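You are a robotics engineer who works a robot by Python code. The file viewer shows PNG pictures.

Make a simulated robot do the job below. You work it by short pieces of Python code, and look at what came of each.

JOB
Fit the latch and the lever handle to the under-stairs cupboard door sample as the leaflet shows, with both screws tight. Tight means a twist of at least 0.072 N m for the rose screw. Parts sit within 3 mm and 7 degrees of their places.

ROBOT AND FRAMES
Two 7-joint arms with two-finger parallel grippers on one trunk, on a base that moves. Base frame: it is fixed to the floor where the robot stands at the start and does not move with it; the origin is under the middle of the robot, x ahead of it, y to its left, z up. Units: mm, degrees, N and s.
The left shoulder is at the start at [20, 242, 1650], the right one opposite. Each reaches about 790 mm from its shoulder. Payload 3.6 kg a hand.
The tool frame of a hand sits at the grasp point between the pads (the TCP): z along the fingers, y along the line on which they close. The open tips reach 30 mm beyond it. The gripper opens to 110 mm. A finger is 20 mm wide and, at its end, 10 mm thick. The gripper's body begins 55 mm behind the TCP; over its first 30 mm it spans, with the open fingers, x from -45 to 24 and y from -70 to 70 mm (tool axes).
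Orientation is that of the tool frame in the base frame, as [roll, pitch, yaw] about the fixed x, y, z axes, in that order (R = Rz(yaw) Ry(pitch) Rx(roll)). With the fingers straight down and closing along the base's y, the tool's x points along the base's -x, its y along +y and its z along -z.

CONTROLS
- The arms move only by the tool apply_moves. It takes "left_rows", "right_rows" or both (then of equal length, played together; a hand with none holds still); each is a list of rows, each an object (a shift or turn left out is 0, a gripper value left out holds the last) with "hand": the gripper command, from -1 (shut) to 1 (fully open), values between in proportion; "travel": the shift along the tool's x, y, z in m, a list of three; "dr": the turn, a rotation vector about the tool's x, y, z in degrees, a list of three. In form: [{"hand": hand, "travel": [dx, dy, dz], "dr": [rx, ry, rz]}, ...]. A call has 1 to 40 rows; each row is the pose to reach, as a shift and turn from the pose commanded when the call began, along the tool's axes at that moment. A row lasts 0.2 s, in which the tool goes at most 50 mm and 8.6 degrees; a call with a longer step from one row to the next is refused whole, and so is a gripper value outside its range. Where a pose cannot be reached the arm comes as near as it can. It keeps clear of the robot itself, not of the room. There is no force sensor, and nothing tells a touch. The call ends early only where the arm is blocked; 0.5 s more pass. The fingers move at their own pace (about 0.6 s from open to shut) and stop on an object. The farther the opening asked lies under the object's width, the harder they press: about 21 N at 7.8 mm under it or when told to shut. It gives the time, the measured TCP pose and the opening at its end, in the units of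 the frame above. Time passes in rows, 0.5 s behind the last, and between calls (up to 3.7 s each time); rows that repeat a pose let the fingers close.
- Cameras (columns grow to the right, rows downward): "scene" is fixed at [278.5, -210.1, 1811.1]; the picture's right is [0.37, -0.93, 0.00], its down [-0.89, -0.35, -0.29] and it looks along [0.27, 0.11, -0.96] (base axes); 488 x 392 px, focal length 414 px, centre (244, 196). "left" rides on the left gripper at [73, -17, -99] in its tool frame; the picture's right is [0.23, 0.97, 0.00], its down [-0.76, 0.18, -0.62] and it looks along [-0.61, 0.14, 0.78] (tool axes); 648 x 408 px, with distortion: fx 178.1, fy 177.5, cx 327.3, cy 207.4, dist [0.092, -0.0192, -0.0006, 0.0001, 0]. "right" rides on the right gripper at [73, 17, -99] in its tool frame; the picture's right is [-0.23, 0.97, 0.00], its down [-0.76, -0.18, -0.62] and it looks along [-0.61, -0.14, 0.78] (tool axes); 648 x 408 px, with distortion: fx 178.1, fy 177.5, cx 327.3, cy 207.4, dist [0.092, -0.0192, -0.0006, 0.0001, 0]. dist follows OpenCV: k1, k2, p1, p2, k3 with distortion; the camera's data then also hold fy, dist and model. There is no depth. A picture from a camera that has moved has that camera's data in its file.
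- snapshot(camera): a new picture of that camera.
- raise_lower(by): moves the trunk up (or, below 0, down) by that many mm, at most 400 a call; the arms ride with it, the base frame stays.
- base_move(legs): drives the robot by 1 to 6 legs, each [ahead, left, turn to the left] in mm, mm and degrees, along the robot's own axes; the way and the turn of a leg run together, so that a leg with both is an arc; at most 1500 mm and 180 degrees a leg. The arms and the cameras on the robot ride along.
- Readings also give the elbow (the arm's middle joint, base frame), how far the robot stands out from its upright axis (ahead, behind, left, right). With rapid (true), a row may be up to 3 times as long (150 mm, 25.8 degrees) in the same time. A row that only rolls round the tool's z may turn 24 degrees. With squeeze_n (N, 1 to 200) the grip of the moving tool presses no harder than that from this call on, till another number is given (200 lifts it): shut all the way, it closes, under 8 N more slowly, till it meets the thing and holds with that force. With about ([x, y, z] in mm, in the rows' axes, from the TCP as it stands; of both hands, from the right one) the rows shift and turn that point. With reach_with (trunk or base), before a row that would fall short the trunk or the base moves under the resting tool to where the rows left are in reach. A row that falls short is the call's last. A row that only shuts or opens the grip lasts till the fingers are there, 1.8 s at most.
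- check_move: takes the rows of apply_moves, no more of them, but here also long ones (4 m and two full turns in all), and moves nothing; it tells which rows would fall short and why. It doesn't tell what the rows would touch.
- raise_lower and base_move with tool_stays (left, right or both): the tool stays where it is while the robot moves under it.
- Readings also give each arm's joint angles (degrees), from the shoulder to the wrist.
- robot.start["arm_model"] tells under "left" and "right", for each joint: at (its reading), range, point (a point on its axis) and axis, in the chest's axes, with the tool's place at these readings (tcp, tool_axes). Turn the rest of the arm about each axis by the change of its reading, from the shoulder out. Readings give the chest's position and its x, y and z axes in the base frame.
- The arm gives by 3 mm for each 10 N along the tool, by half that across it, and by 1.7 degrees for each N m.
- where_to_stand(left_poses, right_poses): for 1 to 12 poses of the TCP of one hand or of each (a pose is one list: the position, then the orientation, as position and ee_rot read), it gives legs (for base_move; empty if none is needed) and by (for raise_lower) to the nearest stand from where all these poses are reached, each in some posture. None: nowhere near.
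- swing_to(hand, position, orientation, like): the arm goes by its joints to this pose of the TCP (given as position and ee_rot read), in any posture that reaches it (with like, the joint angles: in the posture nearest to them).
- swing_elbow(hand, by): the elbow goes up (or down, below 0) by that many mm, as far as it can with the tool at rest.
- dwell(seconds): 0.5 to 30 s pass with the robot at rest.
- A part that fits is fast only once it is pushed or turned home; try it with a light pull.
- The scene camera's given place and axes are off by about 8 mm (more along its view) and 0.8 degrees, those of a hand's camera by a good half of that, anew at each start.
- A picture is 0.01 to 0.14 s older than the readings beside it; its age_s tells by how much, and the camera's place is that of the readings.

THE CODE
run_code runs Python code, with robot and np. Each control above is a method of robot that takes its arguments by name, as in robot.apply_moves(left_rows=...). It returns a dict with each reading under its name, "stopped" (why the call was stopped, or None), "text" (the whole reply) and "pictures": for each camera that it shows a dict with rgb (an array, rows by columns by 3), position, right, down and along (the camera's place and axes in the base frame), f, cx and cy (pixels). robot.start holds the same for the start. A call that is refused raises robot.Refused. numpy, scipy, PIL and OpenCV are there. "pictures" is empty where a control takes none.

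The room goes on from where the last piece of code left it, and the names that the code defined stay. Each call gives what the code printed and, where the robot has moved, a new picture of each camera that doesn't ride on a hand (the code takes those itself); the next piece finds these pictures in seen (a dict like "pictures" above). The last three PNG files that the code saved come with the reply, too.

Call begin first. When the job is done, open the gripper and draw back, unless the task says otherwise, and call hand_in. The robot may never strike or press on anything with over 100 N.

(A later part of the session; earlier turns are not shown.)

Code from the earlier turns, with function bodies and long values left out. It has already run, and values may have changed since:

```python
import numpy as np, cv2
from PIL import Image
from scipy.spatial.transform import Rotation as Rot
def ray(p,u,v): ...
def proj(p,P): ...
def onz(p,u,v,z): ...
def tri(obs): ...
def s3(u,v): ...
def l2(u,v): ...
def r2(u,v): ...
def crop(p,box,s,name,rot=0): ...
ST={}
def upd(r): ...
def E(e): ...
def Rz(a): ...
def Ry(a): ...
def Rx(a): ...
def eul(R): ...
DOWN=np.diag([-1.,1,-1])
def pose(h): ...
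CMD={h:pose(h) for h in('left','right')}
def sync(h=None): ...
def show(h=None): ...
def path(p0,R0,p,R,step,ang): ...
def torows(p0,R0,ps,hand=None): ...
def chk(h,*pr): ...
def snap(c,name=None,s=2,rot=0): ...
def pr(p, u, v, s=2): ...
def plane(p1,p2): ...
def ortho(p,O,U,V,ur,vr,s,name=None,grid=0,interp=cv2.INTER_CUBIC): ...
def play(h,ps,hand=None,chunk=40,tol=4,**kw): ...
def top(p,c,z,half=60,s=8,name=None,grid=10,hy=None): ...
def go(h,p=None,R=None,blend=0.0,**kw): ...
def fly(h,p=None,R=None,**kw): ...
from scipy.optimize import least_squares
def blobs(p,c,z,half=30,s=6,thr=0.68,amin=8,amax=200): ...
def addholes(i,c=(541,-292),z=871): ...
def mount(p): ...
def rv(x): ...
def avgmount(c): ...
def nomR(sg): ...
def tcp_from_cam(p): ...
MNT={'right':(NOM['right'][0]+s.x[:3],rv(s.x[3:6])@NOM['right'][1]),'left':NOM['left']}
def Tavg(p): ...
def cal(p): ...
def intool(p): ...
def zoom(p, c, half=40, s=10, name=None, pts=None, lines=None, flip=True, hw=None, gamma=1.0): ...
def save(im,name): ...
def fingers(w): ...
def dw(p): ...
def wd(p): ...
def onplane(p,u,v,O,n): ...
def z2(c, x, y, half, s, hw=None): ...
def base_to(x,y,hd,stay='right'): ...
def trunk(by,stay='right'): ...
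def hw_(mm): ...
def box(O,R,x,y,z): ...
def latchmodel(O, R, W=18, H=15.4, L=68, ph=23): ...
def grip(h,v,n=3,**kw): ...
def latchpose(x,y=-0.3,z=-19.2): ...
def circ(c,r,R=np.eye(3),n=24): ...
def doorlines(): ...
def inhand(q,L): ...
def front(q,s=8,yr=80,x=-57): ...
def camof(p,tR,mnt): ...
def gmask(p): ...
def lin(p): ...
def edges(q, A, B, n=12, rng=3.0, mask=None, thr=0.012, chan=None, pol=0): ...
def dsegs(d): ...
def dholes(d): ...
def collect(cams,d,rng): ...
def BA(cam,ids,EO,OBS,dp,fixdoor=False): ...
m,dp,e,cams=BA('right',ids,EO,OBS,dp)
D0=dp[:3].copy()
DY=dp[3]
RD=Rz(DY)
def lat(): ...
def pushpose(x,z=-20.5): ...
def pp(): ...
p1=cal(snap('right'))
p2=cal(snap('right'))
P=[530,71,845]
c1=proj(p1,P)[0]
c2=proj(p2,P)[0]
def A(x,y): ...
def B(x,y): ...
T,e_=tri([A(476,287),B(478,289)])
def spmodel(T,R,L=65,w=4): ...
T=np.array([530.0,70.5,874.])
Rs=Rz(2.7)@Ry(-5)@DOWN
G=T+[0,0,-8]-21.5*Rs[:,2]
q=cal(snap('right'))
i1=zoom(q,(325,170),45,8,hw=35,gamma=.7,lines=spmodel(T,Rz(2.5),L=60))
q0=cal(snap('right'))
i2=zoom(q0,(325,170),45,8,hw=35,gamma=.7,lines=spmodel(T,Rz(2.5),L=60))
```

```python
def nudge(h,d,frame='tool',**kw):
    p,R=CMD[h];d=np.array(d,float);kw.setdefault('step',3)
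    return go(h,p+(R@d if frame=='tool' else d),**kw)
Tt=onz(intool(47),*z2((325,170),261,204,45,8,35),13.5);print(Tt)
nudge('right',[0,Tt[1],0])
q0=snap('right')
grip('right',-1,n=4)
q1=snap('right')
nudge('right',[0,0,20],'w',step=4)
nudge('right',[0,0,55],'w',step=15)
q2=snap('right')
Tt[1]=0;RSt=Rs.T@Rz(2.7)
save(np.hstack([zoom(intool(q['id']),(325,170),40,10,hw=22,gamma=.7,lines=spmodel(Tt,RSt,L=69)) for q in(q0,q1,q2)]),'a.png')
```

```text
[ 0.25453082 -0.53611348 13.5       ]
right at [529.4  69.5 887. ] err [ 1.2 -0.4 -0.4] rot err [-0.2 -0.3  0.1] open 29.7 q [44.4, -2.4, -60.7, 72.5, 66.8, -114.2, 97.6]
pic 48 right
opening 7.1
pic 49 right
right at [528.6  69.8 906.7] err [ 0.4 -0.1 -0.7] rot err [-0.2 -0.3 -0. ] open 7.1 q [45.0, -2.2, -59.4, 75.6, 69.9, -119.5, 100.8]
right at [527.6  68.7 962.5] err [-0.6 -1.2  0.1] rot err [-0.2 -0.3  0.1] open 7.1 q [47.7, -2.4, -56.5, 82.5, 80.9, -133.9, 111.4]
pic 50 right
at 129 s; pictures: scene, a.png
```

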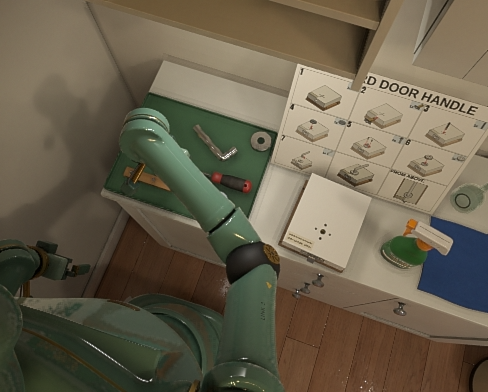

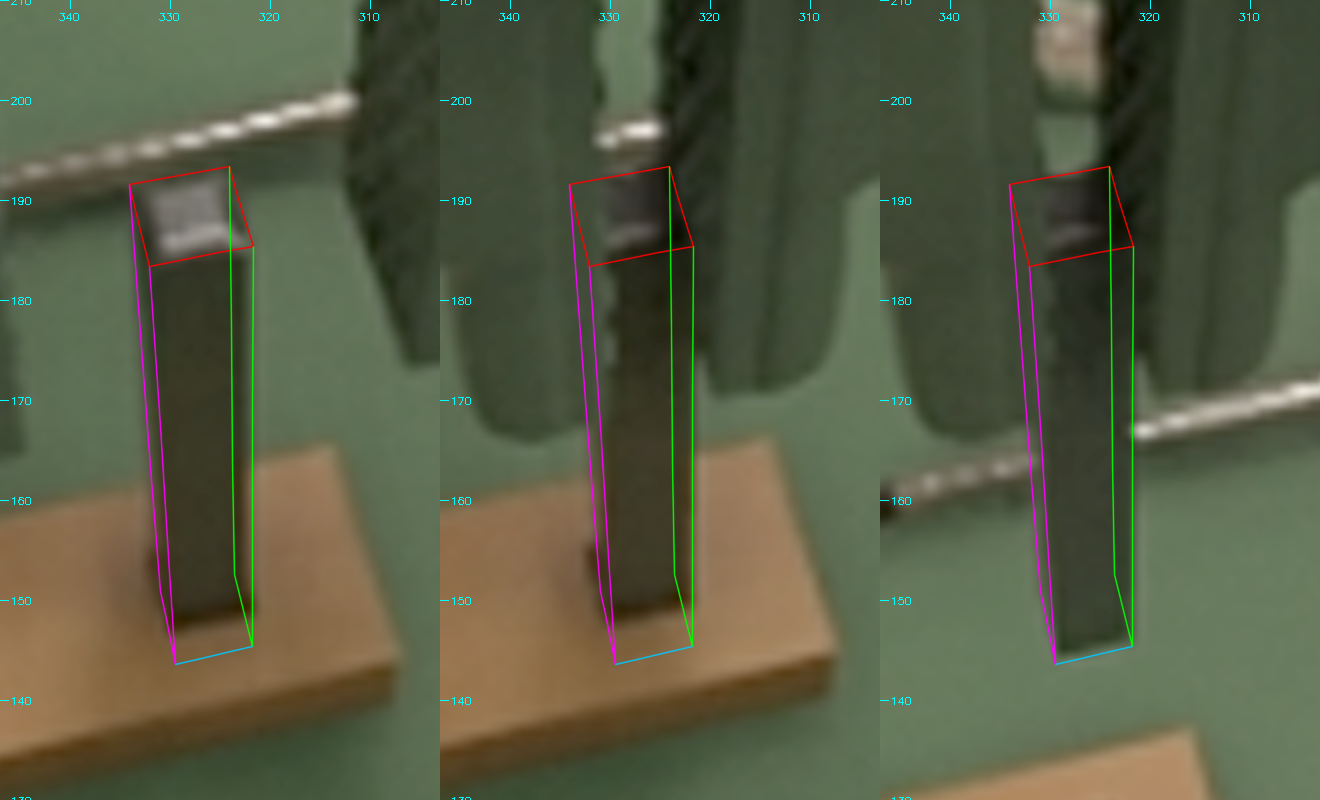

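```python
def doorfix(q,use='LRBFC',half=30,verbose=True):
    # where the door's holes appear, against the model -> corrected camera
    bl=blobs(q,D0,D0[2],half=half);ds={}
    for k,(x,y,dia) in dict(C=(0,0,12.2),L=(0,16.95,5.4),R=(0,-16.95,5.4),B=(16.95,0,6.2),F=(-16.95,0,6.2)).items():
        if k not in use or not bl:continue
        P=dw([x,y,0]);b=min(bl,key=lambda b:np.linalg.norm(b[0]-P))
        if np.linalg.norm(b[0]-P)<4 and abs(b[1]-dia)<0.8:ds[k]=b[0]-P
    if verbose:print('holes',{k:v[:2].round(2).tolist() for k,v in ds.items()})
    if not ds:return q
    d=np.mean(list(ds.values()),0)
    return camof(q,(q['tcp'][0]-d,q['tcp'][1]),MNT[q['cam']])
def indoor(q,Pt):return wd(q['tcp'][0]+q['tcp'][1]@Pt)
Bt=Tt+RSt@[0,0,-70];Rs2=RD@RSt.T
def sppose(x,y,z):return dw([x,y,z])-Rs2@Bt
fly('right',[535,-100,985],Rs2)
fly('right',sppose(0,0,25),Rs2);show('right')
fly('right',sppose(0,0,8),step=8)
q=doorfix(cal(snap('right')));print(indoor(q,Bt).round(2),indoor(q,Tt).round(2))
zoom(q,(325,155),35,14,'a.png',hw=35,gamma=.7,lines=doorlines()+inhand(q,spmodel(Tt,RSt,L=69)));
```

```text
right at [534.8 -99.9 986.1] err [-0.2  0.1  1.1] rot err [0.1 0.4 0.2] open 7.1 q [44.9, 25.7, -50.4, 106.4, 98.6, -139.0, 116.1]
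right at [ 541.6 -291.1  977.1] err [-0.1  1.5 -1. ] rot err [-0.3  0.  -0.2] open 7.1 q [28.4, 48.2, -27.8, 109.7, 96.2, -126.2, 85.4]
right [541.6, -291.1, 977.1] [-179.7, 5.0, 177.6] open 7.1 q [28.4, 48.2, -27.8, 109.7, 96.2, -126.2, 85.4] elb [291.6, -443.7, 1114.3]
right at [ 543.2 -292.1  959.9] err [ 1.5  0.5 -1.2] rot err [-0.  -0.3 -0.3] open 7.1 q [26.1, 46.9, -27.0, 108.1, 91.8, -122.8, 81.7]
pic 51 right
holes {'L': [1.35, -0.78], 'R': [1.15, -0.6], 'F': [1.2, -0.69]}
[-0.09  0.87  6.71] [-0.43  0.95 76.71]
at 134 s; pictures: scene, a.png
```

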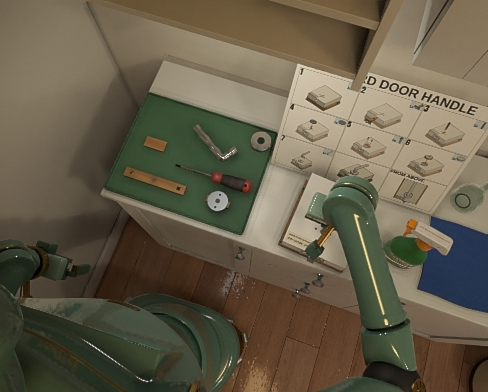

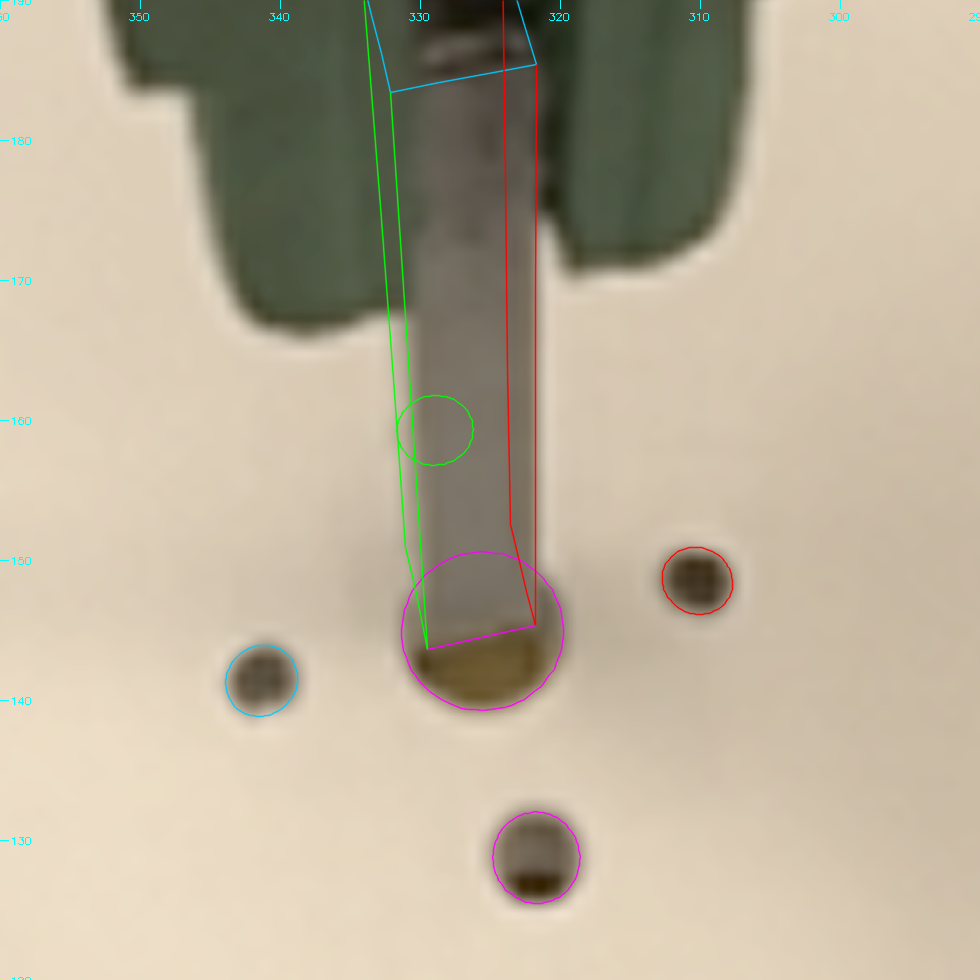

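```python
D0=D0+[1.0,-0.9,0]
def dn(h,d,**kw):return nudge(h,RD@np.array(d,float),'w',**kw)
dn('right',[0.2,-0.6,-12])
q=doorfix(cal(snap('right')));print(indoor(q,Bt).round(2))
ims=[zoom(q,(325,165),30,10,hw=30,gamma=.7,lines=inhand(q,spmodel(Tt,RSt,L=69))[:1])]
dn('right',[0,0,-12],step=2)
q=doorfix(cal(snap('right')));print(indoor(q,Bt).round(2))
ims.append(zoom(q,(325,165),30,10,hw=30,gamma=.7,lines=inhand(q,spmodel(Tt,RSt,L=69))[:1]))
save(np.hstack(ims),'a.png')
```

```text
right at [ 542.3 -292.8  948.2] err [ 0.4  0.4 -0.9] rot err [-0.  -0.3 -0.3] open 7.1 q [25.1, 46.1, -26.9, 106.9, 89.3, -120.9, 79.6]
pic 52 right
holes {'L': [-0.12, -0.05], 'R': [-0.21, 0.15], 'F': [-0.12, 0.01]}
[ 0.44  0.63 -4.6 ]
right at [ 542.2 -293.1  937.4] err [0.3 0.1 0.3] rot err [-0.  -0.5 -0.2] open 7.1 q [23.9, 45.3, -26.8, 105.6, 86.7, -118.7, 77.5]
pic 53 right
holes {'L': [0.77, 0.52], 'R': [0.79, 0.43], 'F': [0.6, 0.46]}
[ -0.2    0.29 -15.6 ]
at 137 s; pictures: scene, a.png
```

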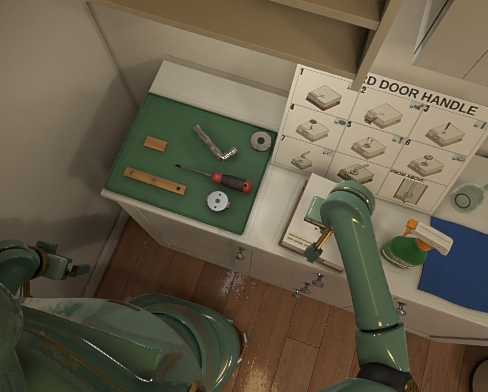

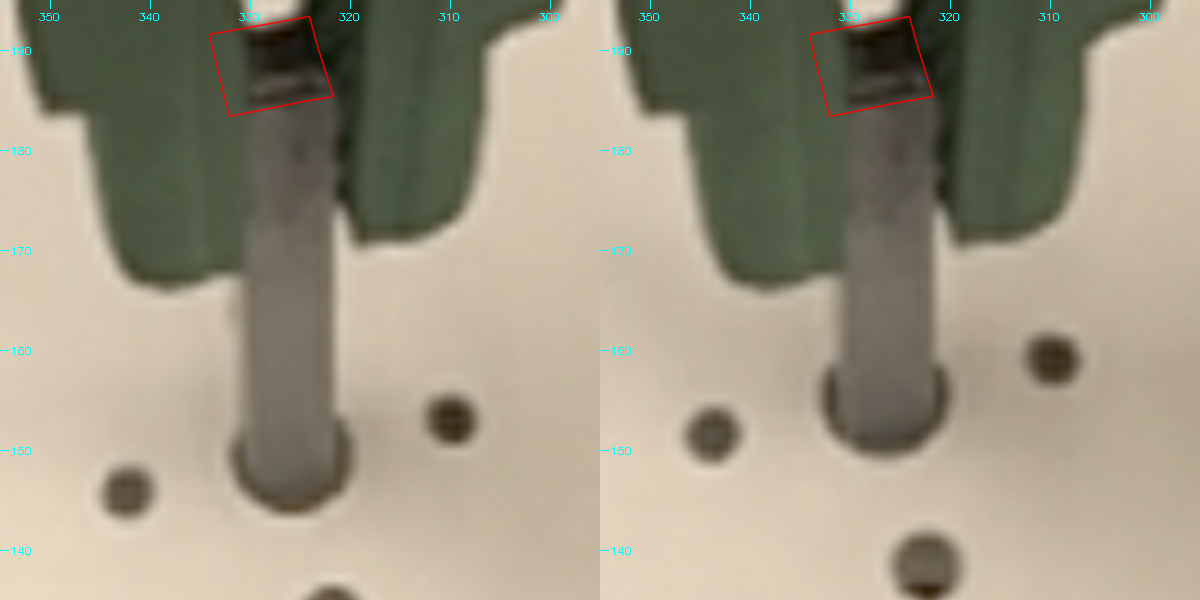

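```python
AM=robot.start['arm_model']
def fk(h,q=None):
    a=AM[h];q=ST[h+'_joint angles'] if q is None else q
    R=np.eye(3);t=np.zeros(3)
    for j in range(7):
        ax=np.array(a['axis'][j]);ax=ax/np.linalg.norm(ax);Rj=Rot.from_rotvec(ax*np.radians(q[j]-a['at'][j])).as_matrix();pj=np.array(a['point'][j])
        t=t+R@(pj-Rj@pj);R=R@Rj
    return t+R@np.array(a['tcp']),R@np.array(a['tool_axes']).T
def fkw(h):
    C=np.array(ST['chest axes']).T;p,R=fk(h);return C@p,C@R   # without the chest's (noisy) place
def lag(h):return fkw(h)[0]-CMD[h][0]
l0=lag('right')
for k in range(7):
    dn('right',[0,0,-5],step=2.5,quiet=True,tol=8)
    d=lag('right')-l0;print(indoor({'tcp':CMD['right']},Bt).round(1),'lag',d.round(1),'reading',(pose('right')[0]-CMD['right'][0]).round(1))
    if d[2]>2:break
q=doorfix(cal(snap('right')));print(indoor(q,Bt).round(2))
zoom(q,(325,175),35,12,'a.png',hw=40,gamma=.7,lines=inhand(q,spmodel(Tt,RSt,L=69))[:1]);
```

```text
[ -0.8   0.3 -21. ] lag [ 0.1 -0.8  0.1] reading [-0.5  1.  -0.6]
[ -0.8   0.3 -26. ] lag [ 0.5 -0.4  0.6] reading [0.8 0.3 0.4]
[ -0.8   0.3 -31. ] lag [ 0.5 -0.1  0.1] reading [ 1.5  1.7 -0.7]
[ -0.8   0.3 -36. ] lag [-0.2  0.5 -0.5] reading [ 0.9  0.  -0.3]
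[ -0.8   0.3 -41. ] lag [ 0.6 -0.2  1.4] reading [ 1.1 -0.1  1.3]
[ -0.8   0.3 -46. ] lag [ 1.4 -0.4  6. ] reading [1.1 0.  6.2]
pic 54 right
holes {'L': [0.21, 0.38], 'F': [0.2, 0.27]}
[  0.31   0.5  -40.16]
at 141 s; pictures: scene, a.png
```

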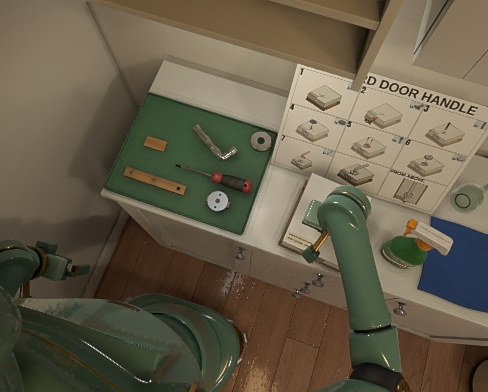

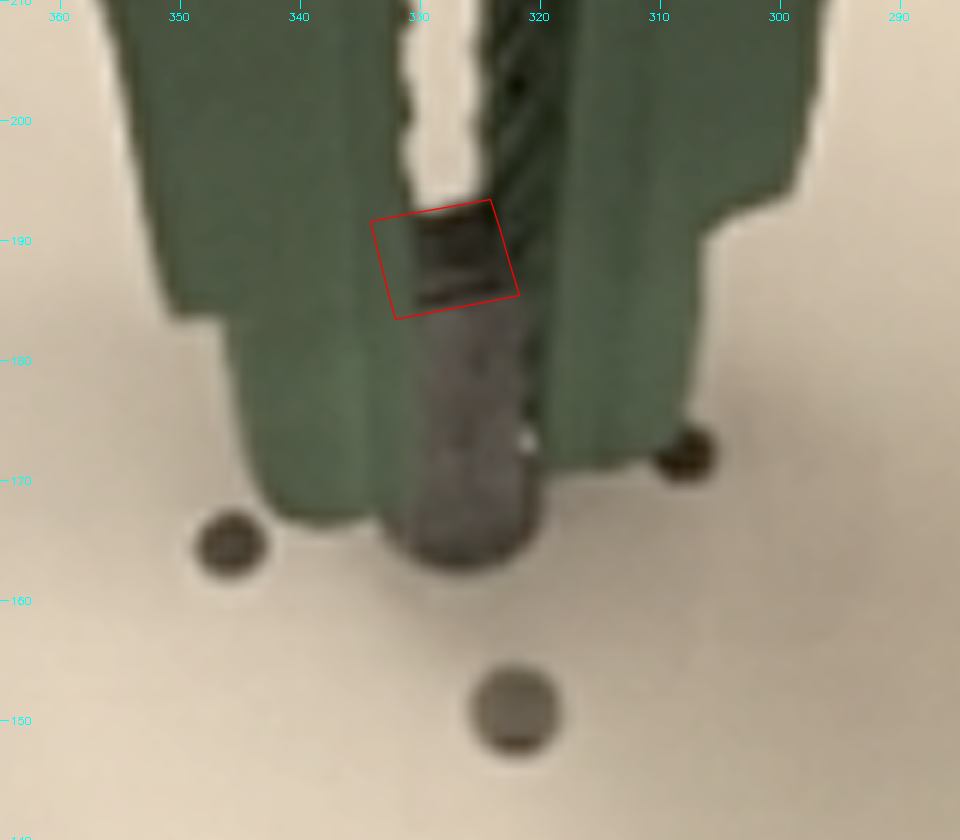

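```python
dn('right',[0,0,5.5],tol=8)
grip('right',hw_(30))
dn('right',[0,0,45],step=15,hand=hw_(75))
q=doorfix(cal(snap('right')),'LRF');i0=zoom(q,proj(q,dw([0,0,12]))[0],30,10,hw=30,gamma=.7,lines=spmodel(dw([0,0,30]),RD,L=30))
fly('right',[535,-120,960],Rz(45)@Ry(-5)@DOWN)
fly('right',[535,-35,885],Rz(90)@Ry(-5)@DOWN)
p1=cal(snap('right'))
fly('right',[535,-35,885],Rz(0)@Ry(-5)@DOWN)
p2=cal(snap('right'))
P=[536,-36,820]
c1=proj(p1,P)[0];c2=proj(p2,P)[0]
save(np.hstack([zoom(p1,c1,40,8,hw=40,gamma=.7),zoom(p2,c2,40,8,hw=40,gamma=.7)]),'a.png');save(i0,'b.png')
```

```text
right at [ 543.1 -293.2  913.4] err [1.2 0.  0.8] rot err [-0.  -0.3 -0.2] open 7.1 q [22.2, 43.6, -27.1, 102.7, 81.9, -114.5, 73.5]
opening 29.8
right at [ 543.1 -292.4  956.7] err [ 1.2  0.8 -0.9] rot err [ 0.2 -0.3 -0.2] open 75.4 q [25.9, 46.9, -26.9, 107.6, 91.1, -122.0, 80.7]
pic 55 right
holes {'L': [-0.24, 0.15], 'R': [-0.29, 0.37], 'F': [-0.22, 0.27]}
right at [ 535.3 -119.2  960.8] err [0.3 0.8 0.8] rot err [-0.1 -0.   0.3] open 75.4 q [37.4, 26.8, -43.0, 105.8, 92.4, -133.4, 57.7]
right at [535.8 -35.3 885.1] err [ 0.8 -0.3  0.1] rot err [0.1 0.4 0.1] open 75.4 q [37.1, 13.0, -49.0, 86.4, 76.2, -117.8, 1.8]
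pic 56 right
right at [534.9 -34.5 884.8] err [-0.1  0.5 -0.2] rot err [ 0.3  0.1 -0.3] open 75.4 q [27.6, 3.2, -36.4, 88.9, 59.4, -128.0, 88.2]
pic 57 right
at 150 s; pictures: scene, a.png, b.png
```

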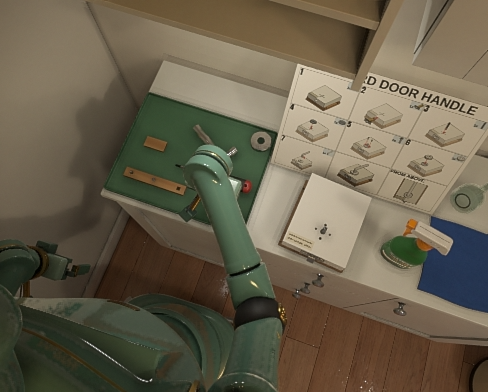

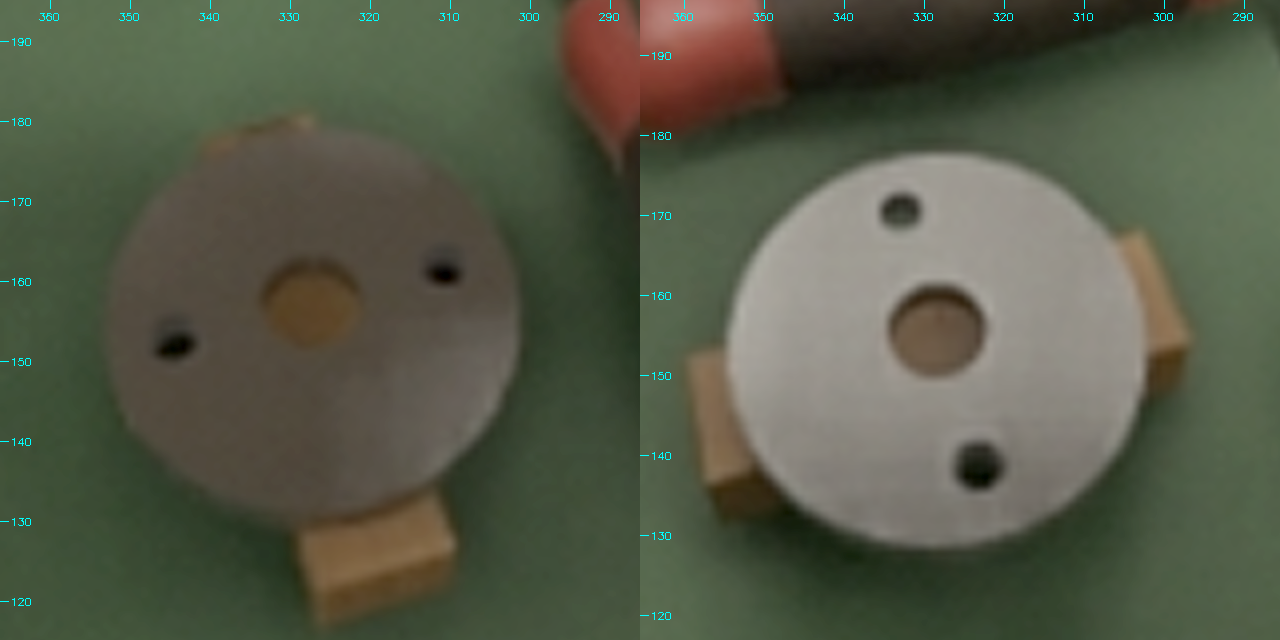

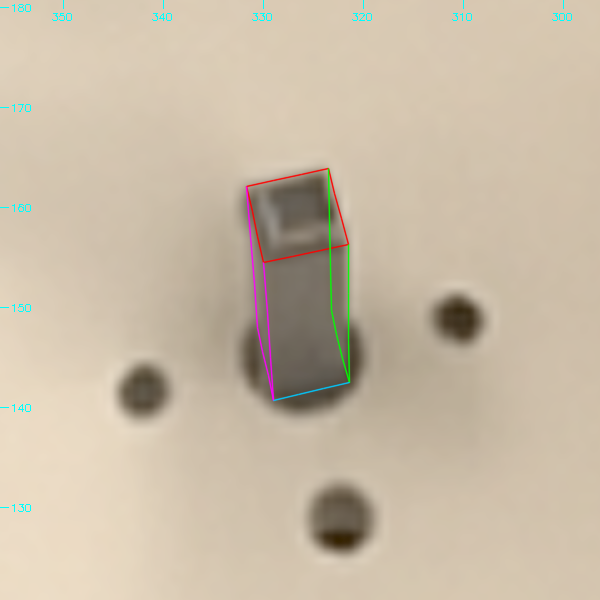

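```python
def A(x,y):return (p1,*z2(c1,x,y,40,8,40))
def B(x,y):return (p2,*z2(c2,x-640,y,40,8,40))
hn,e1=tri([A(175,339),B(978,466)]);hf,e2=tri([A(443,266),B(901,211)]);C,e3=tri([A(311,302),B(937,331)])
print(hn,e1,hf,e2,C,e3,np.linalg.norm(hf-hn),np.degrees(np.arctan2(*(hf-hn)[1::-1])))
print('strip',tri([A(309,568),B(1190,342)]),tri([A(457,541),B(1140,232)]))
def rosemodel(C,R,t=4,r=25):
    C=np.array(C);return [circ(C,r,R,48),circ(C-R[:,2]*t,r,R,48),circ(C,6,R),circ(C+17*R[:,0],2.7,R),circ(C-17*R[:,0],2.7,R)]
yr=np.degrees(np.arctan2(*(hf-hn)[1::-1]));Cr=(hn+hf+C)/3
ims=[zoom(p,proj(p,Cr)[0],36,8,hw=44,gamma=.6,lines=rosemodel(Cr,Rz(yr))) for p in(p1,p2)]
ims2=[zoom(p,proj(p,Cr)[0],48,6,hw=352/6,gamma=.5,lines=rosemodel(Cr,Rz(yr))[:1]) for p in(cal(17),cal(35))]
save(np.vstack([np.hstack(ims),np.hstack(ims2)[:,:1408]]),'a.png')
```

```text
[518.7 -34.1 819.4] [np.float64(0.0), np.float64(0.0)] [552.5 -32.1 819.7] [np.float64(0.2), np.float64(0.2)] [535.5 -33.1 819.3] [np.float64(0.1), np.float64(0.1)] 33.860448904289456 3.3863343287837018
strip (array([528.6, -62.4, 817.5]), [np.float64(0.5), np.float64(0.5)]) (array([545.5, -62.1, 814.8]), [np.float64(0.1), np.float64(0.1)])
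at 150 s; pictures: a.png
```

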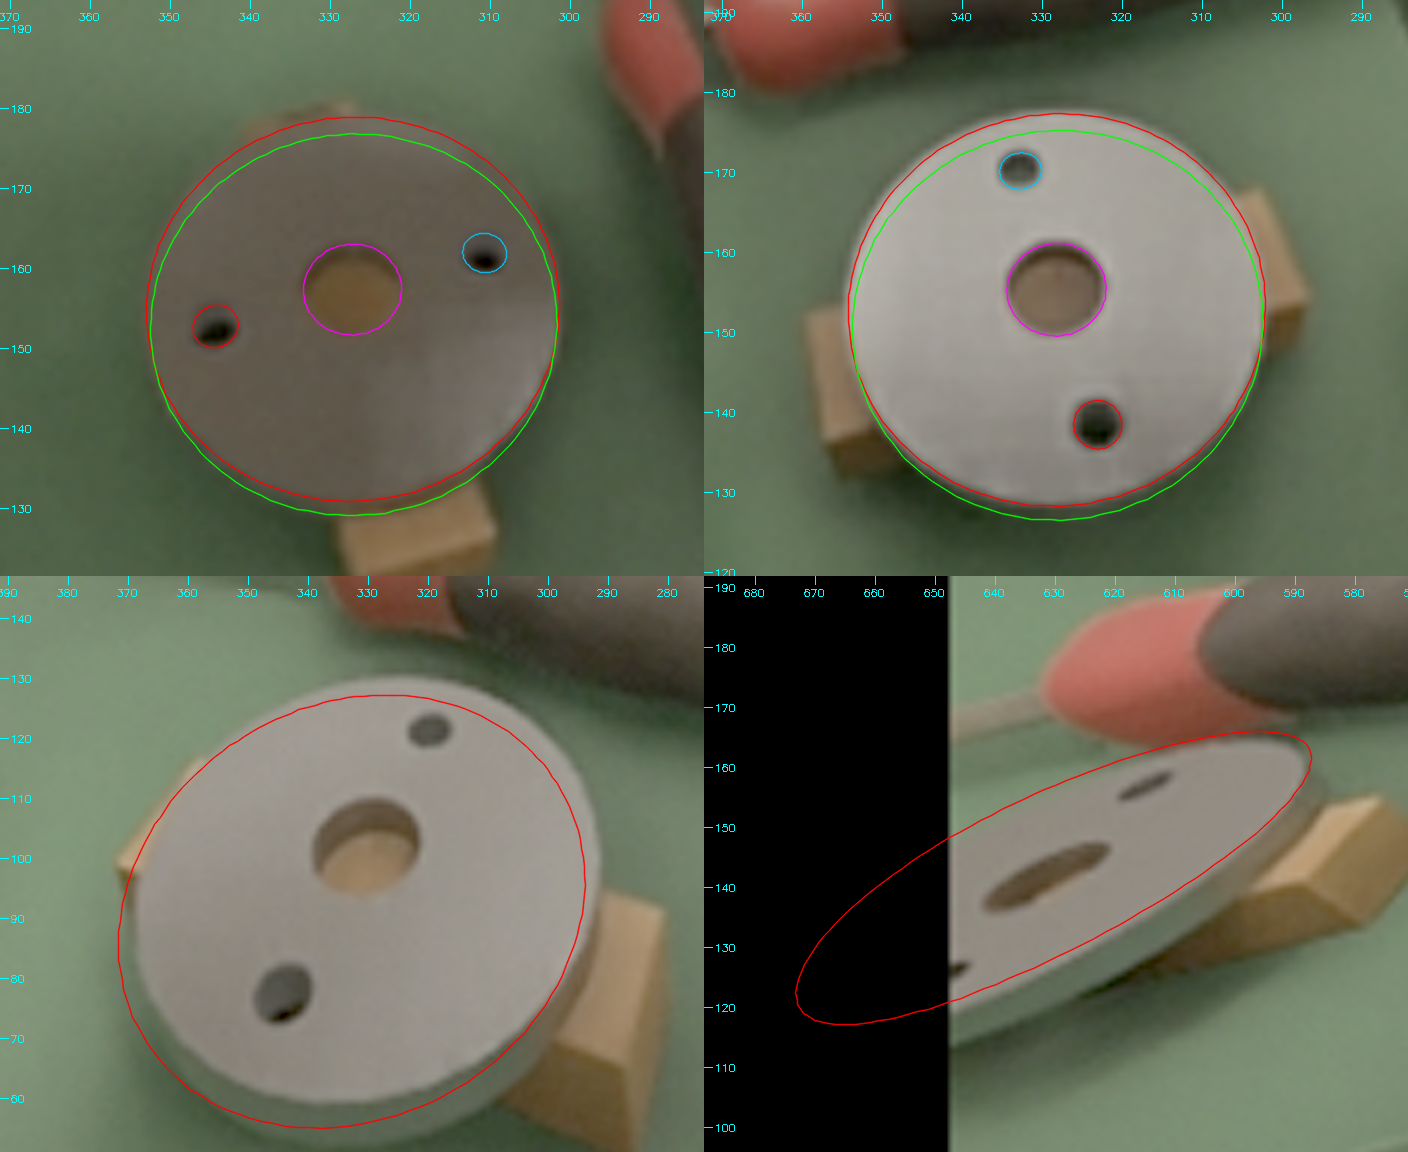

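```python
Rr=Rz(yr+90)@DOWN
G=np.array([Cr[0],Cr[1],844.8])
fly('right',G+[0,0,35],Rr,hand=hw_(59))
fly('right',G+[0,0,14],step=8)
q=cal(snap('right'))
zoom(q,(325,170),45,10,'a.png',hw=65,gamma=.6,lines=rosemodel(Cr,Rz(yr))+inhand(q,fingers(59)));
```

```text
right at [535.5 -34.2 879.9] err [-0.1 -1.1  0.1] rot err [ 0.  -0.2  0. ] open 59.2 q [38.4, 11.0, -51.7, 83.8, 74.8, -121.3, 2.0]
right at [535.  -32.4 859.6] err [-0.6  0.7  0.8] rot err [ 0.1 -0.1 -0.1] open 59.2 q [37.6, 10.4, -52.4, 80.6, 71.0, -116.2, -1.7]
pic 58 right
at 154 s; pictures: scene, a.png
```

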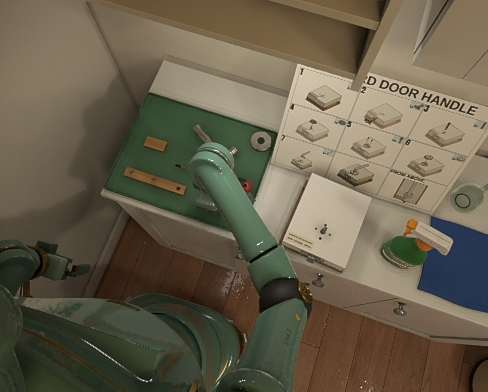

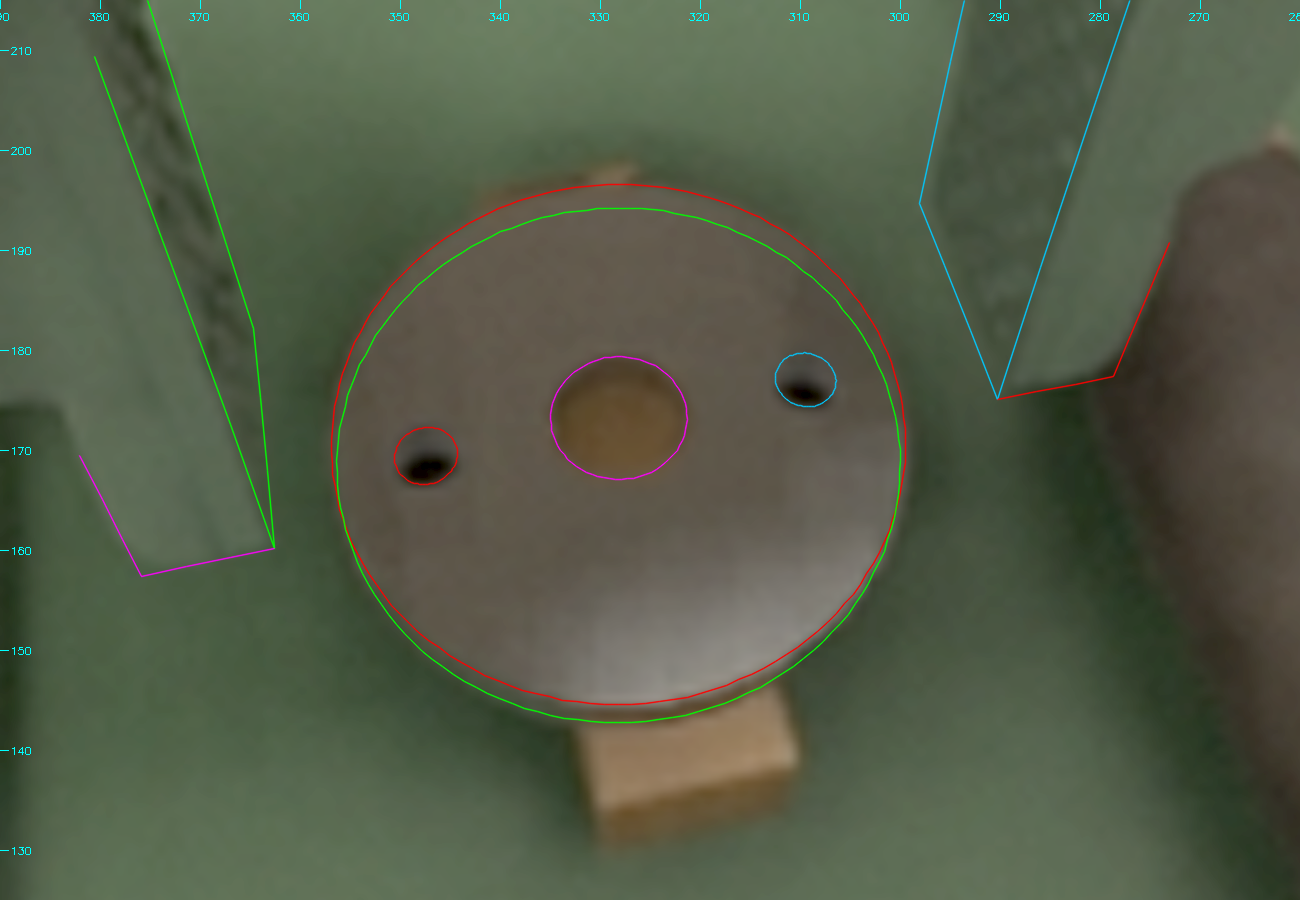

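```python
go('right',G+[0,0,-0.3],step=4)
q0=cal(snap('right'))
grip('right',-1,n=4)
q1=snap('right')
nudge('right',[0,0,14],'w',step=3)
nudge('right',[0,0,45],'w',step=15)
q2=snap('right')
t,R=q0['tcp'];Ct=R.T@(Cr-t);RRt=R.T@Rz(yr);print(Ct)
save(np.hstack([zoom(intool(q['id']),(328,175),45,8,hw=42,gamma=.6,lines=rosemodel(Ct,RRt)) for q in(q0,q2)]),'a.png')
Image.fromarray(q2['rgb'][::-1,::-1]).resize((1296,816),Image.BICUBIC).save('b.png')
```

```text
right at [535.7 -33.3 844.3] err [ 0.1 -0.2 -0.2] rot err [ 0.  -0.1 -0.1] open 59.2 q [37.3, 10.0, -53.0, 77.7, 68.5, -112.4, -4.5]
pic 59 right
opening 49.1
pic 60 right
right at [534.1 -33.6 858.5] err [-1.5 -0.5  0. ] rot err [ 0.1 -0.1 -0.1] open 49.1 q [37.6, 10.5, -52.4, 80.5, 71.0, -116.0, -1.9]
right at [534.8 -32.4 902.7] err [-0.8  0.7 -0.8] rot err [ 0.  -0.  -0.1] open 49.1 q [39.9, 11.5, -51.2, 86.9, 79.8, -126.8, 6.8]
pic 61 right
[1.58461473e-02 4.20586761e-01 2.46520257e+01]
at 159 s; pictures: scene, a.png, b.png
```

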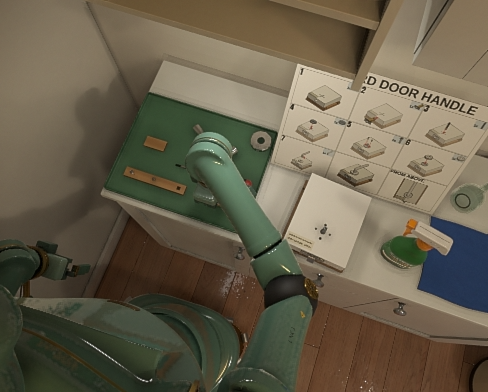

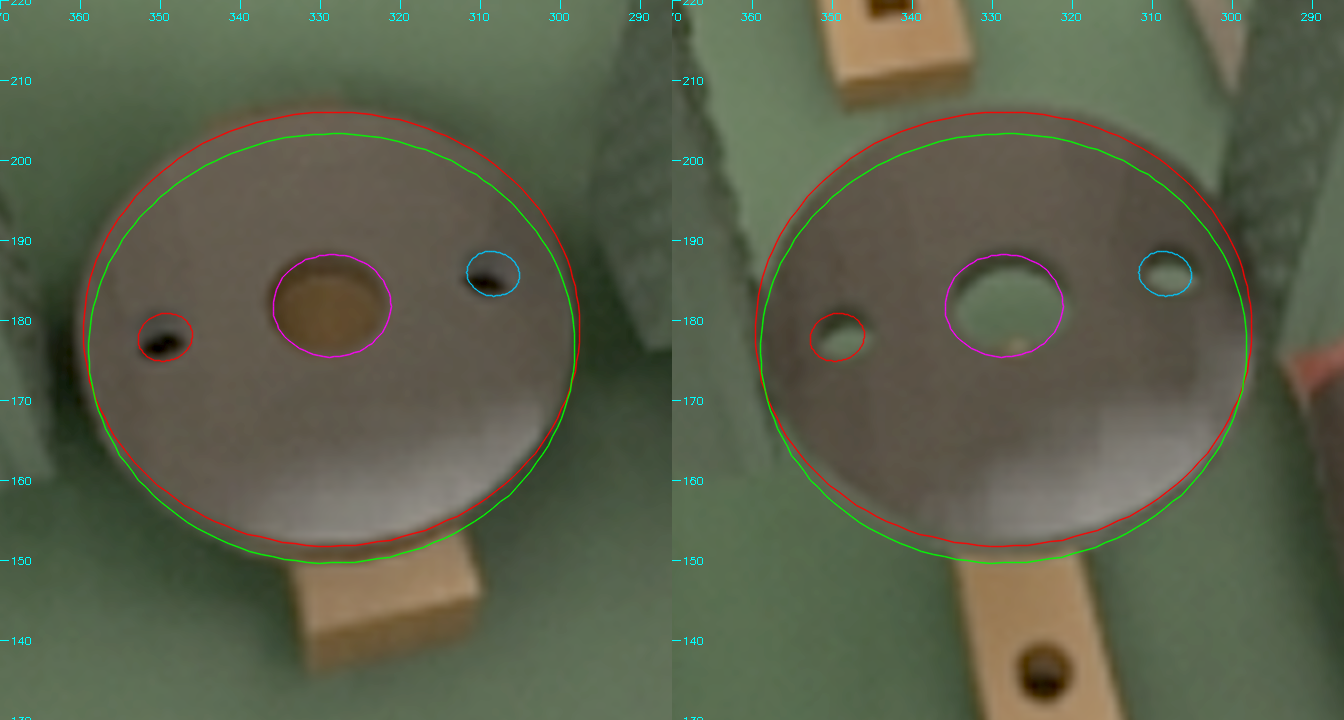

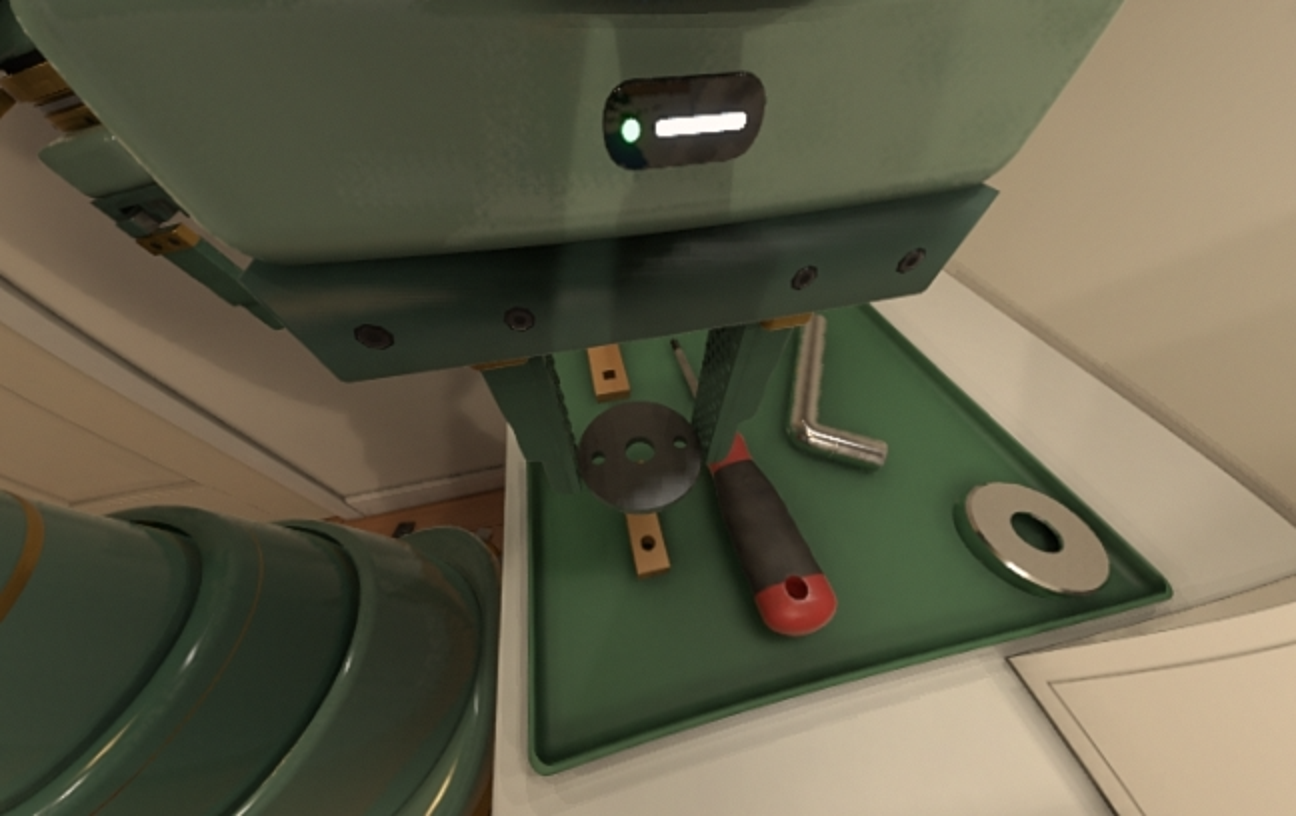

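```python
def dpn():return np.r_[D0,DY,dp[4:]]
def doorpnp(q,use='',skip=(),sp=1.0,sr=0.2,verbose=True,rng=3.0,extra=None):
    d=dpn();S=dsegs(d);H=dholes(d);t0,R0=q['tcp'];m=MNT[q['cam']];x=np.zeros(6)
    ho=[]
    if use:
        bl=blobs(q,D0,D0[2])
        for k in use:
            if bl:
                b=min(bl,key=lambda b:np.linalg.norm(b[0]-H[k]))
                if np.linalg.norm(b[0]-H[k])<4 and abs(b[1]-dict(C=12.2,L=5.4,R=5.4,B=6.2,F=6.2)[k])<0.8:ho.append((H[k],proj(q,b[0])[0]))
    mk=lambda x:camof(q,(t0+x[:3],rv(x[3:])@R0),m)
    for rg in(rng,1.5):
        L=[o for o in collect({0:mk(x)},d,rg)[0] if o[0] not in skip]
        P=[S[k][0]+(S[k][1]-S[k][0])*t for k,t,_,_ in L]
        def f(x):
            c=mk(x);r=[x[:3]/sp,x[3:]/sr]
            if L:
                z=((proj(c,P)-[o[2] for o in L])*[o[3] for o in L]).sum(1)/0.25;r.append(np.sign(z)*np.sqrt(2*np.log1p(z*z/2)))
            for a,uv in ho+(extra or []):r.append((proj(c,a)[0]-uv)/0.15)
            return np.concatenate(r)
        s_=least_squares(f,x);x=s_.x
    if verbose:print('pnp n',len(L),len(ho),'corr',x.round(2),'rms',np.sqrt(np.mean(s_.fun**2)).round(2))
    return mk(x)
def alld():return [list(v) for k,v in dsegs(dpn()).items() if k not in('bot','vl','vr')]
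Ct=np.array([0.,0,24.65]);Rr2=RD@DOWN
def rosepose(x,y,z):return dw([x,y,z])-Rr2@Ct    # z: top of rose
fly('right',[535,-120,965],Rz(45)@DOWN)
fly('right',rosepose(0,0,65),Rr2)
q=doorpnp(cal(snap('right')),'LRF');print(indoor(q,Ct).round(2))
fly('right',rosepose(0,0,40),step=6)
q=doorpnp(cal(snap('right')),'F');print(indoor(q,Ct).round(2),eul(RD.T@q['tcp'][1]))
zoom(q,(335,150),70,7,'a.png',hw=100,gamma=.7,lines=alld()+spmodel(dw([0,0,30]),RD,L=30)+inhand(q,rosemodel(Ct,RRt)));
```

```text
right at [ 535.2 -121.6  965.6] err [ 0.2 -1.6  0.6] rot err [0.1 0.1 0.1] open 49.1 q [42.5, 26.9, -47.8, 102.7, 100.3, -138.4, 64.1]
right at [ 543.9 -293.8  958.1] err [ 0.3 -0.2 -1.2] rot err [-0.1  0.1  0.2] open 49.1 q [31.2, 47.5, -31.8, 103.3, 98.4, -125.5, 82.7]
pic 62 right
pnp n 49 2 corr [-0.07 -0.05 -0.04 -0.07 -0.08 -0.09] rms 0.28
[ 0.34 -0.32 64.05]
right at [ 542.9 -293.7  935.8] err [-0.7 -0.1  1.5] rot err [ 0.2 -0.4 -0.3] open 49.1 q [28.0, 45.2, -30.0, 101.3, 93.0, -122.4, 79.0]
pic 63 right
pnp n 40 1 corr [-0.12  0.44 -0.24 -0.12  0.03  0.04] rms 0.36
[ 0.31 -0.25 40.66] [-179.99781686    0.33677596  179.85120101]
at 164 s; pictures: scene, a.png
```

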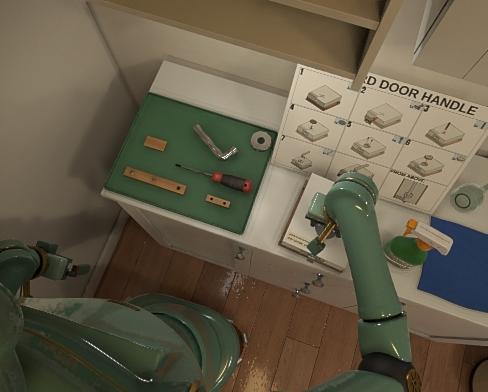

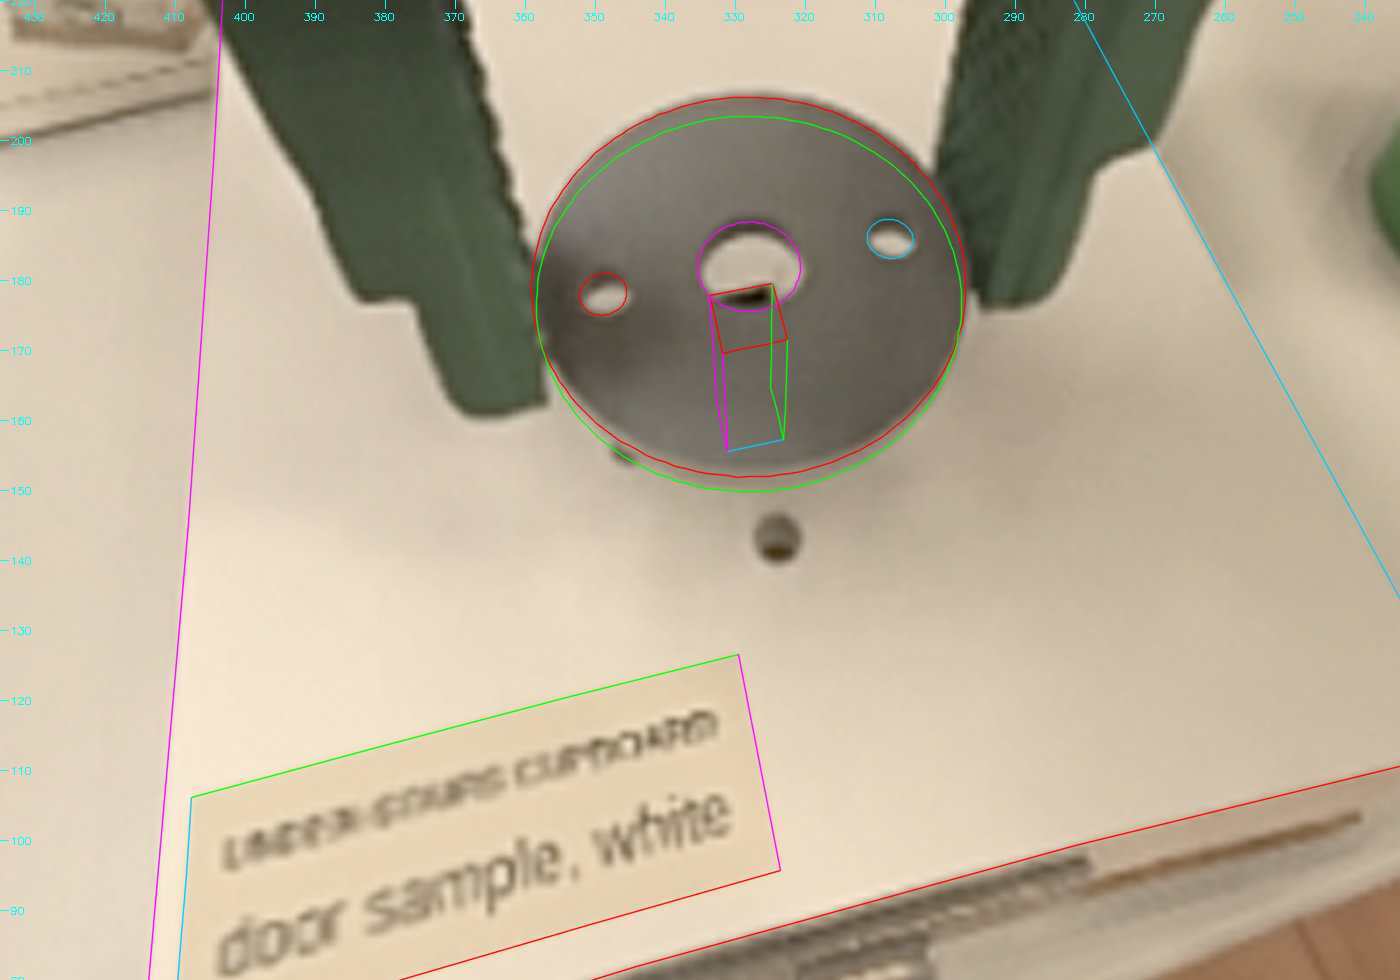

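```python
dn('right',[-0.4,0.3,-5],step=2.5);l0=lag('right')
dn('right',[0,0,-6],step=1.5);print((lag('right')-l0).round(1))
q=doorpnp(cal(snap('right')),'');print(indoor(q,Ct).round(2))
i1=zoom(q,(328,178),38,9,hw=38,gamma=.7,lines=inhand(q,rosemodel(Ct,RRt))[:1])
ok=(lag('right')-l0)[2]<2
if ok:
    dn('right',[0,0,-13],step=3);print((lag('right')-l0).round(1))
q=doorpnp(cal(snap('right')),'');print(indoor(q,Ct).round(2))
i2=zoom(q,(328,178),38,9,hw=38,gamma=.7,lines=inhand(q,rosemodel(Ct,RRt))[:1])
save(np.hstack([i1,i2]),'a.png')
```

```text
right at [ 543.1 -293.7  929.8] err [-0.2 -0.5  0.5] rot err [ 0.1 -0.4 -0.3] open 49.1 q [27.5, 44.9, -30.0, 100.9, 91.8, -121.5, 78.3]
right at [ 543.  -292.7  923.4] err [-0.3  0.5  0.1] rot err [ 0.2 -0.4 -0.3] open 49.1 q [27.0, 44.4, -30.0, 100.3, 90.6, -120.6, 77.2]
[-0.3  0.8  0. ]
pic 64 right
pnp n 41 0 corr [-0.51  0.17  0.02 -0.04 -0.06  0.03] rms 0.26
[-0.7   0.31 29.42]
right at [ 543.8 -292.8  911.5] err [0.5 0.4 1.2] rot err [ 0.2 -0.4 -0.3] open 49.1 q [26.1, 43.4, -30.0, 98.6, 87.9, -118.3, 75.0]
[ 0.3  0.8 -0. ]
pic 65 right
pnp n 40 0 corr [-0.46 -0.04 -0.14 -0.15 -0.01  0.02] rms 0.41
[-0.13  0.71 16.58]
at 168 s; pictures: scene, a.png
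```

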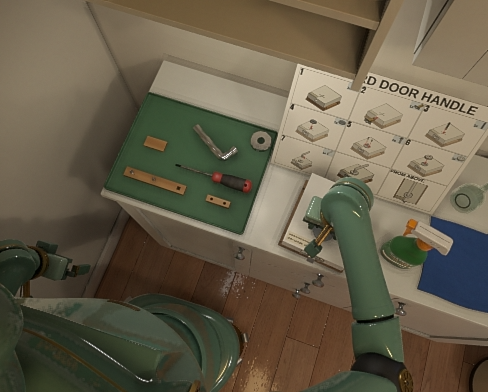

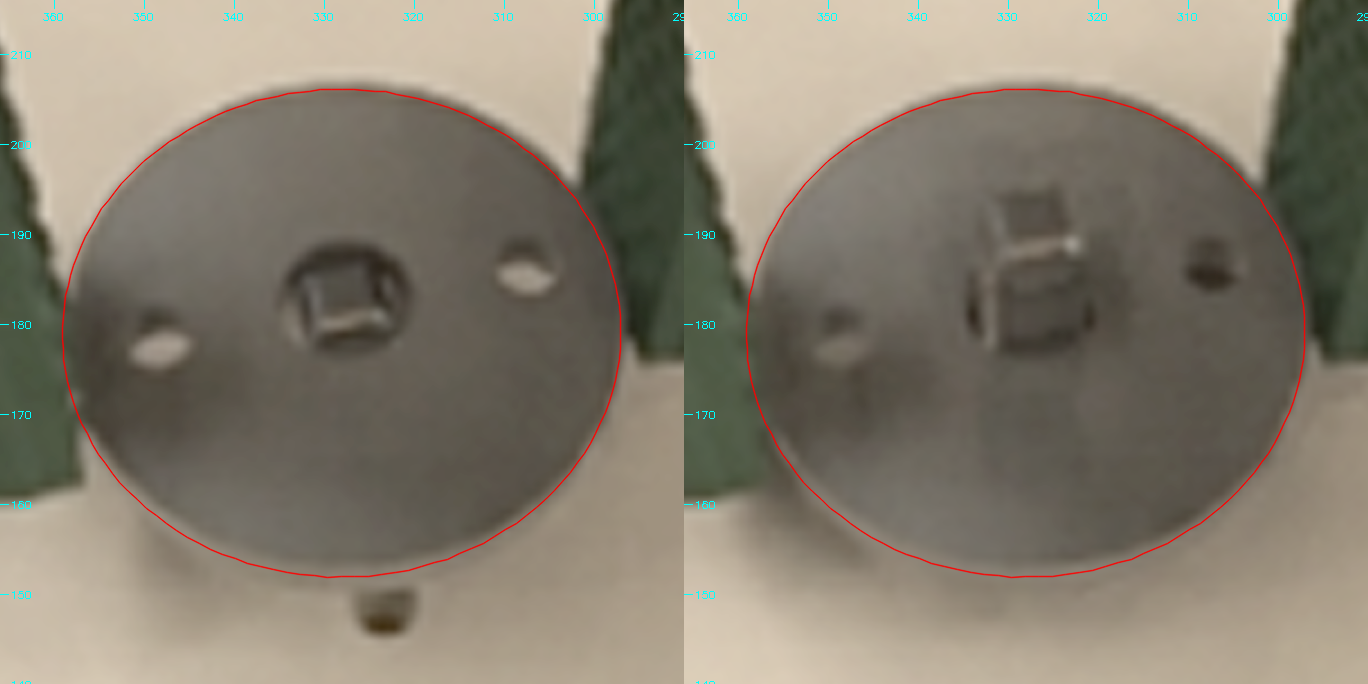

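```python
dn('right',[0.2,-0.4,-3],step=1.5,quiet=True)
ims=[]
for k in range(4):
    dn('right',[0,0,-2.5 if k<3 else -1.2],step=1.25,quiet=True,tol=8)
    q=doorpnp(cal(snap('right')),'',verbose=False);d=lag('right')-l0;print(indoor(q,Ct).round(2),'cmd',indoor({'tcp':CMD['right']},Ct).round(1),'lag',d.round(1))
    if d[2]>2:break
zoom(q,(328,178),38,12,'a.png',hw=45,gamma=.7,lines=inhand(q,rosemodel(Ct,RRt))[:1]);
```

```text
pic 66 right
[ 0.36 -0.18 11.28] cmd [-0.2 -0.1 10.5] lag [0.8 0.6 0.6]
pic 67 right
[ 0.57 -0.24  9.69] cmd [-0.2 -0.1  8. ] lag [ 1.1 -0.2  1.3]
pic 68 right
[-0.03  0.33  6.23] cmd [-0.2 -0.1  5.5] lag [0.1 0.8 0.4]
pic 69 right
[0.06 0.39 5.64] cmd [-0.2 -0.1  4.3] lag [0.3 0.8 0.8]
at 172 s; pictures: scene, a.png
```

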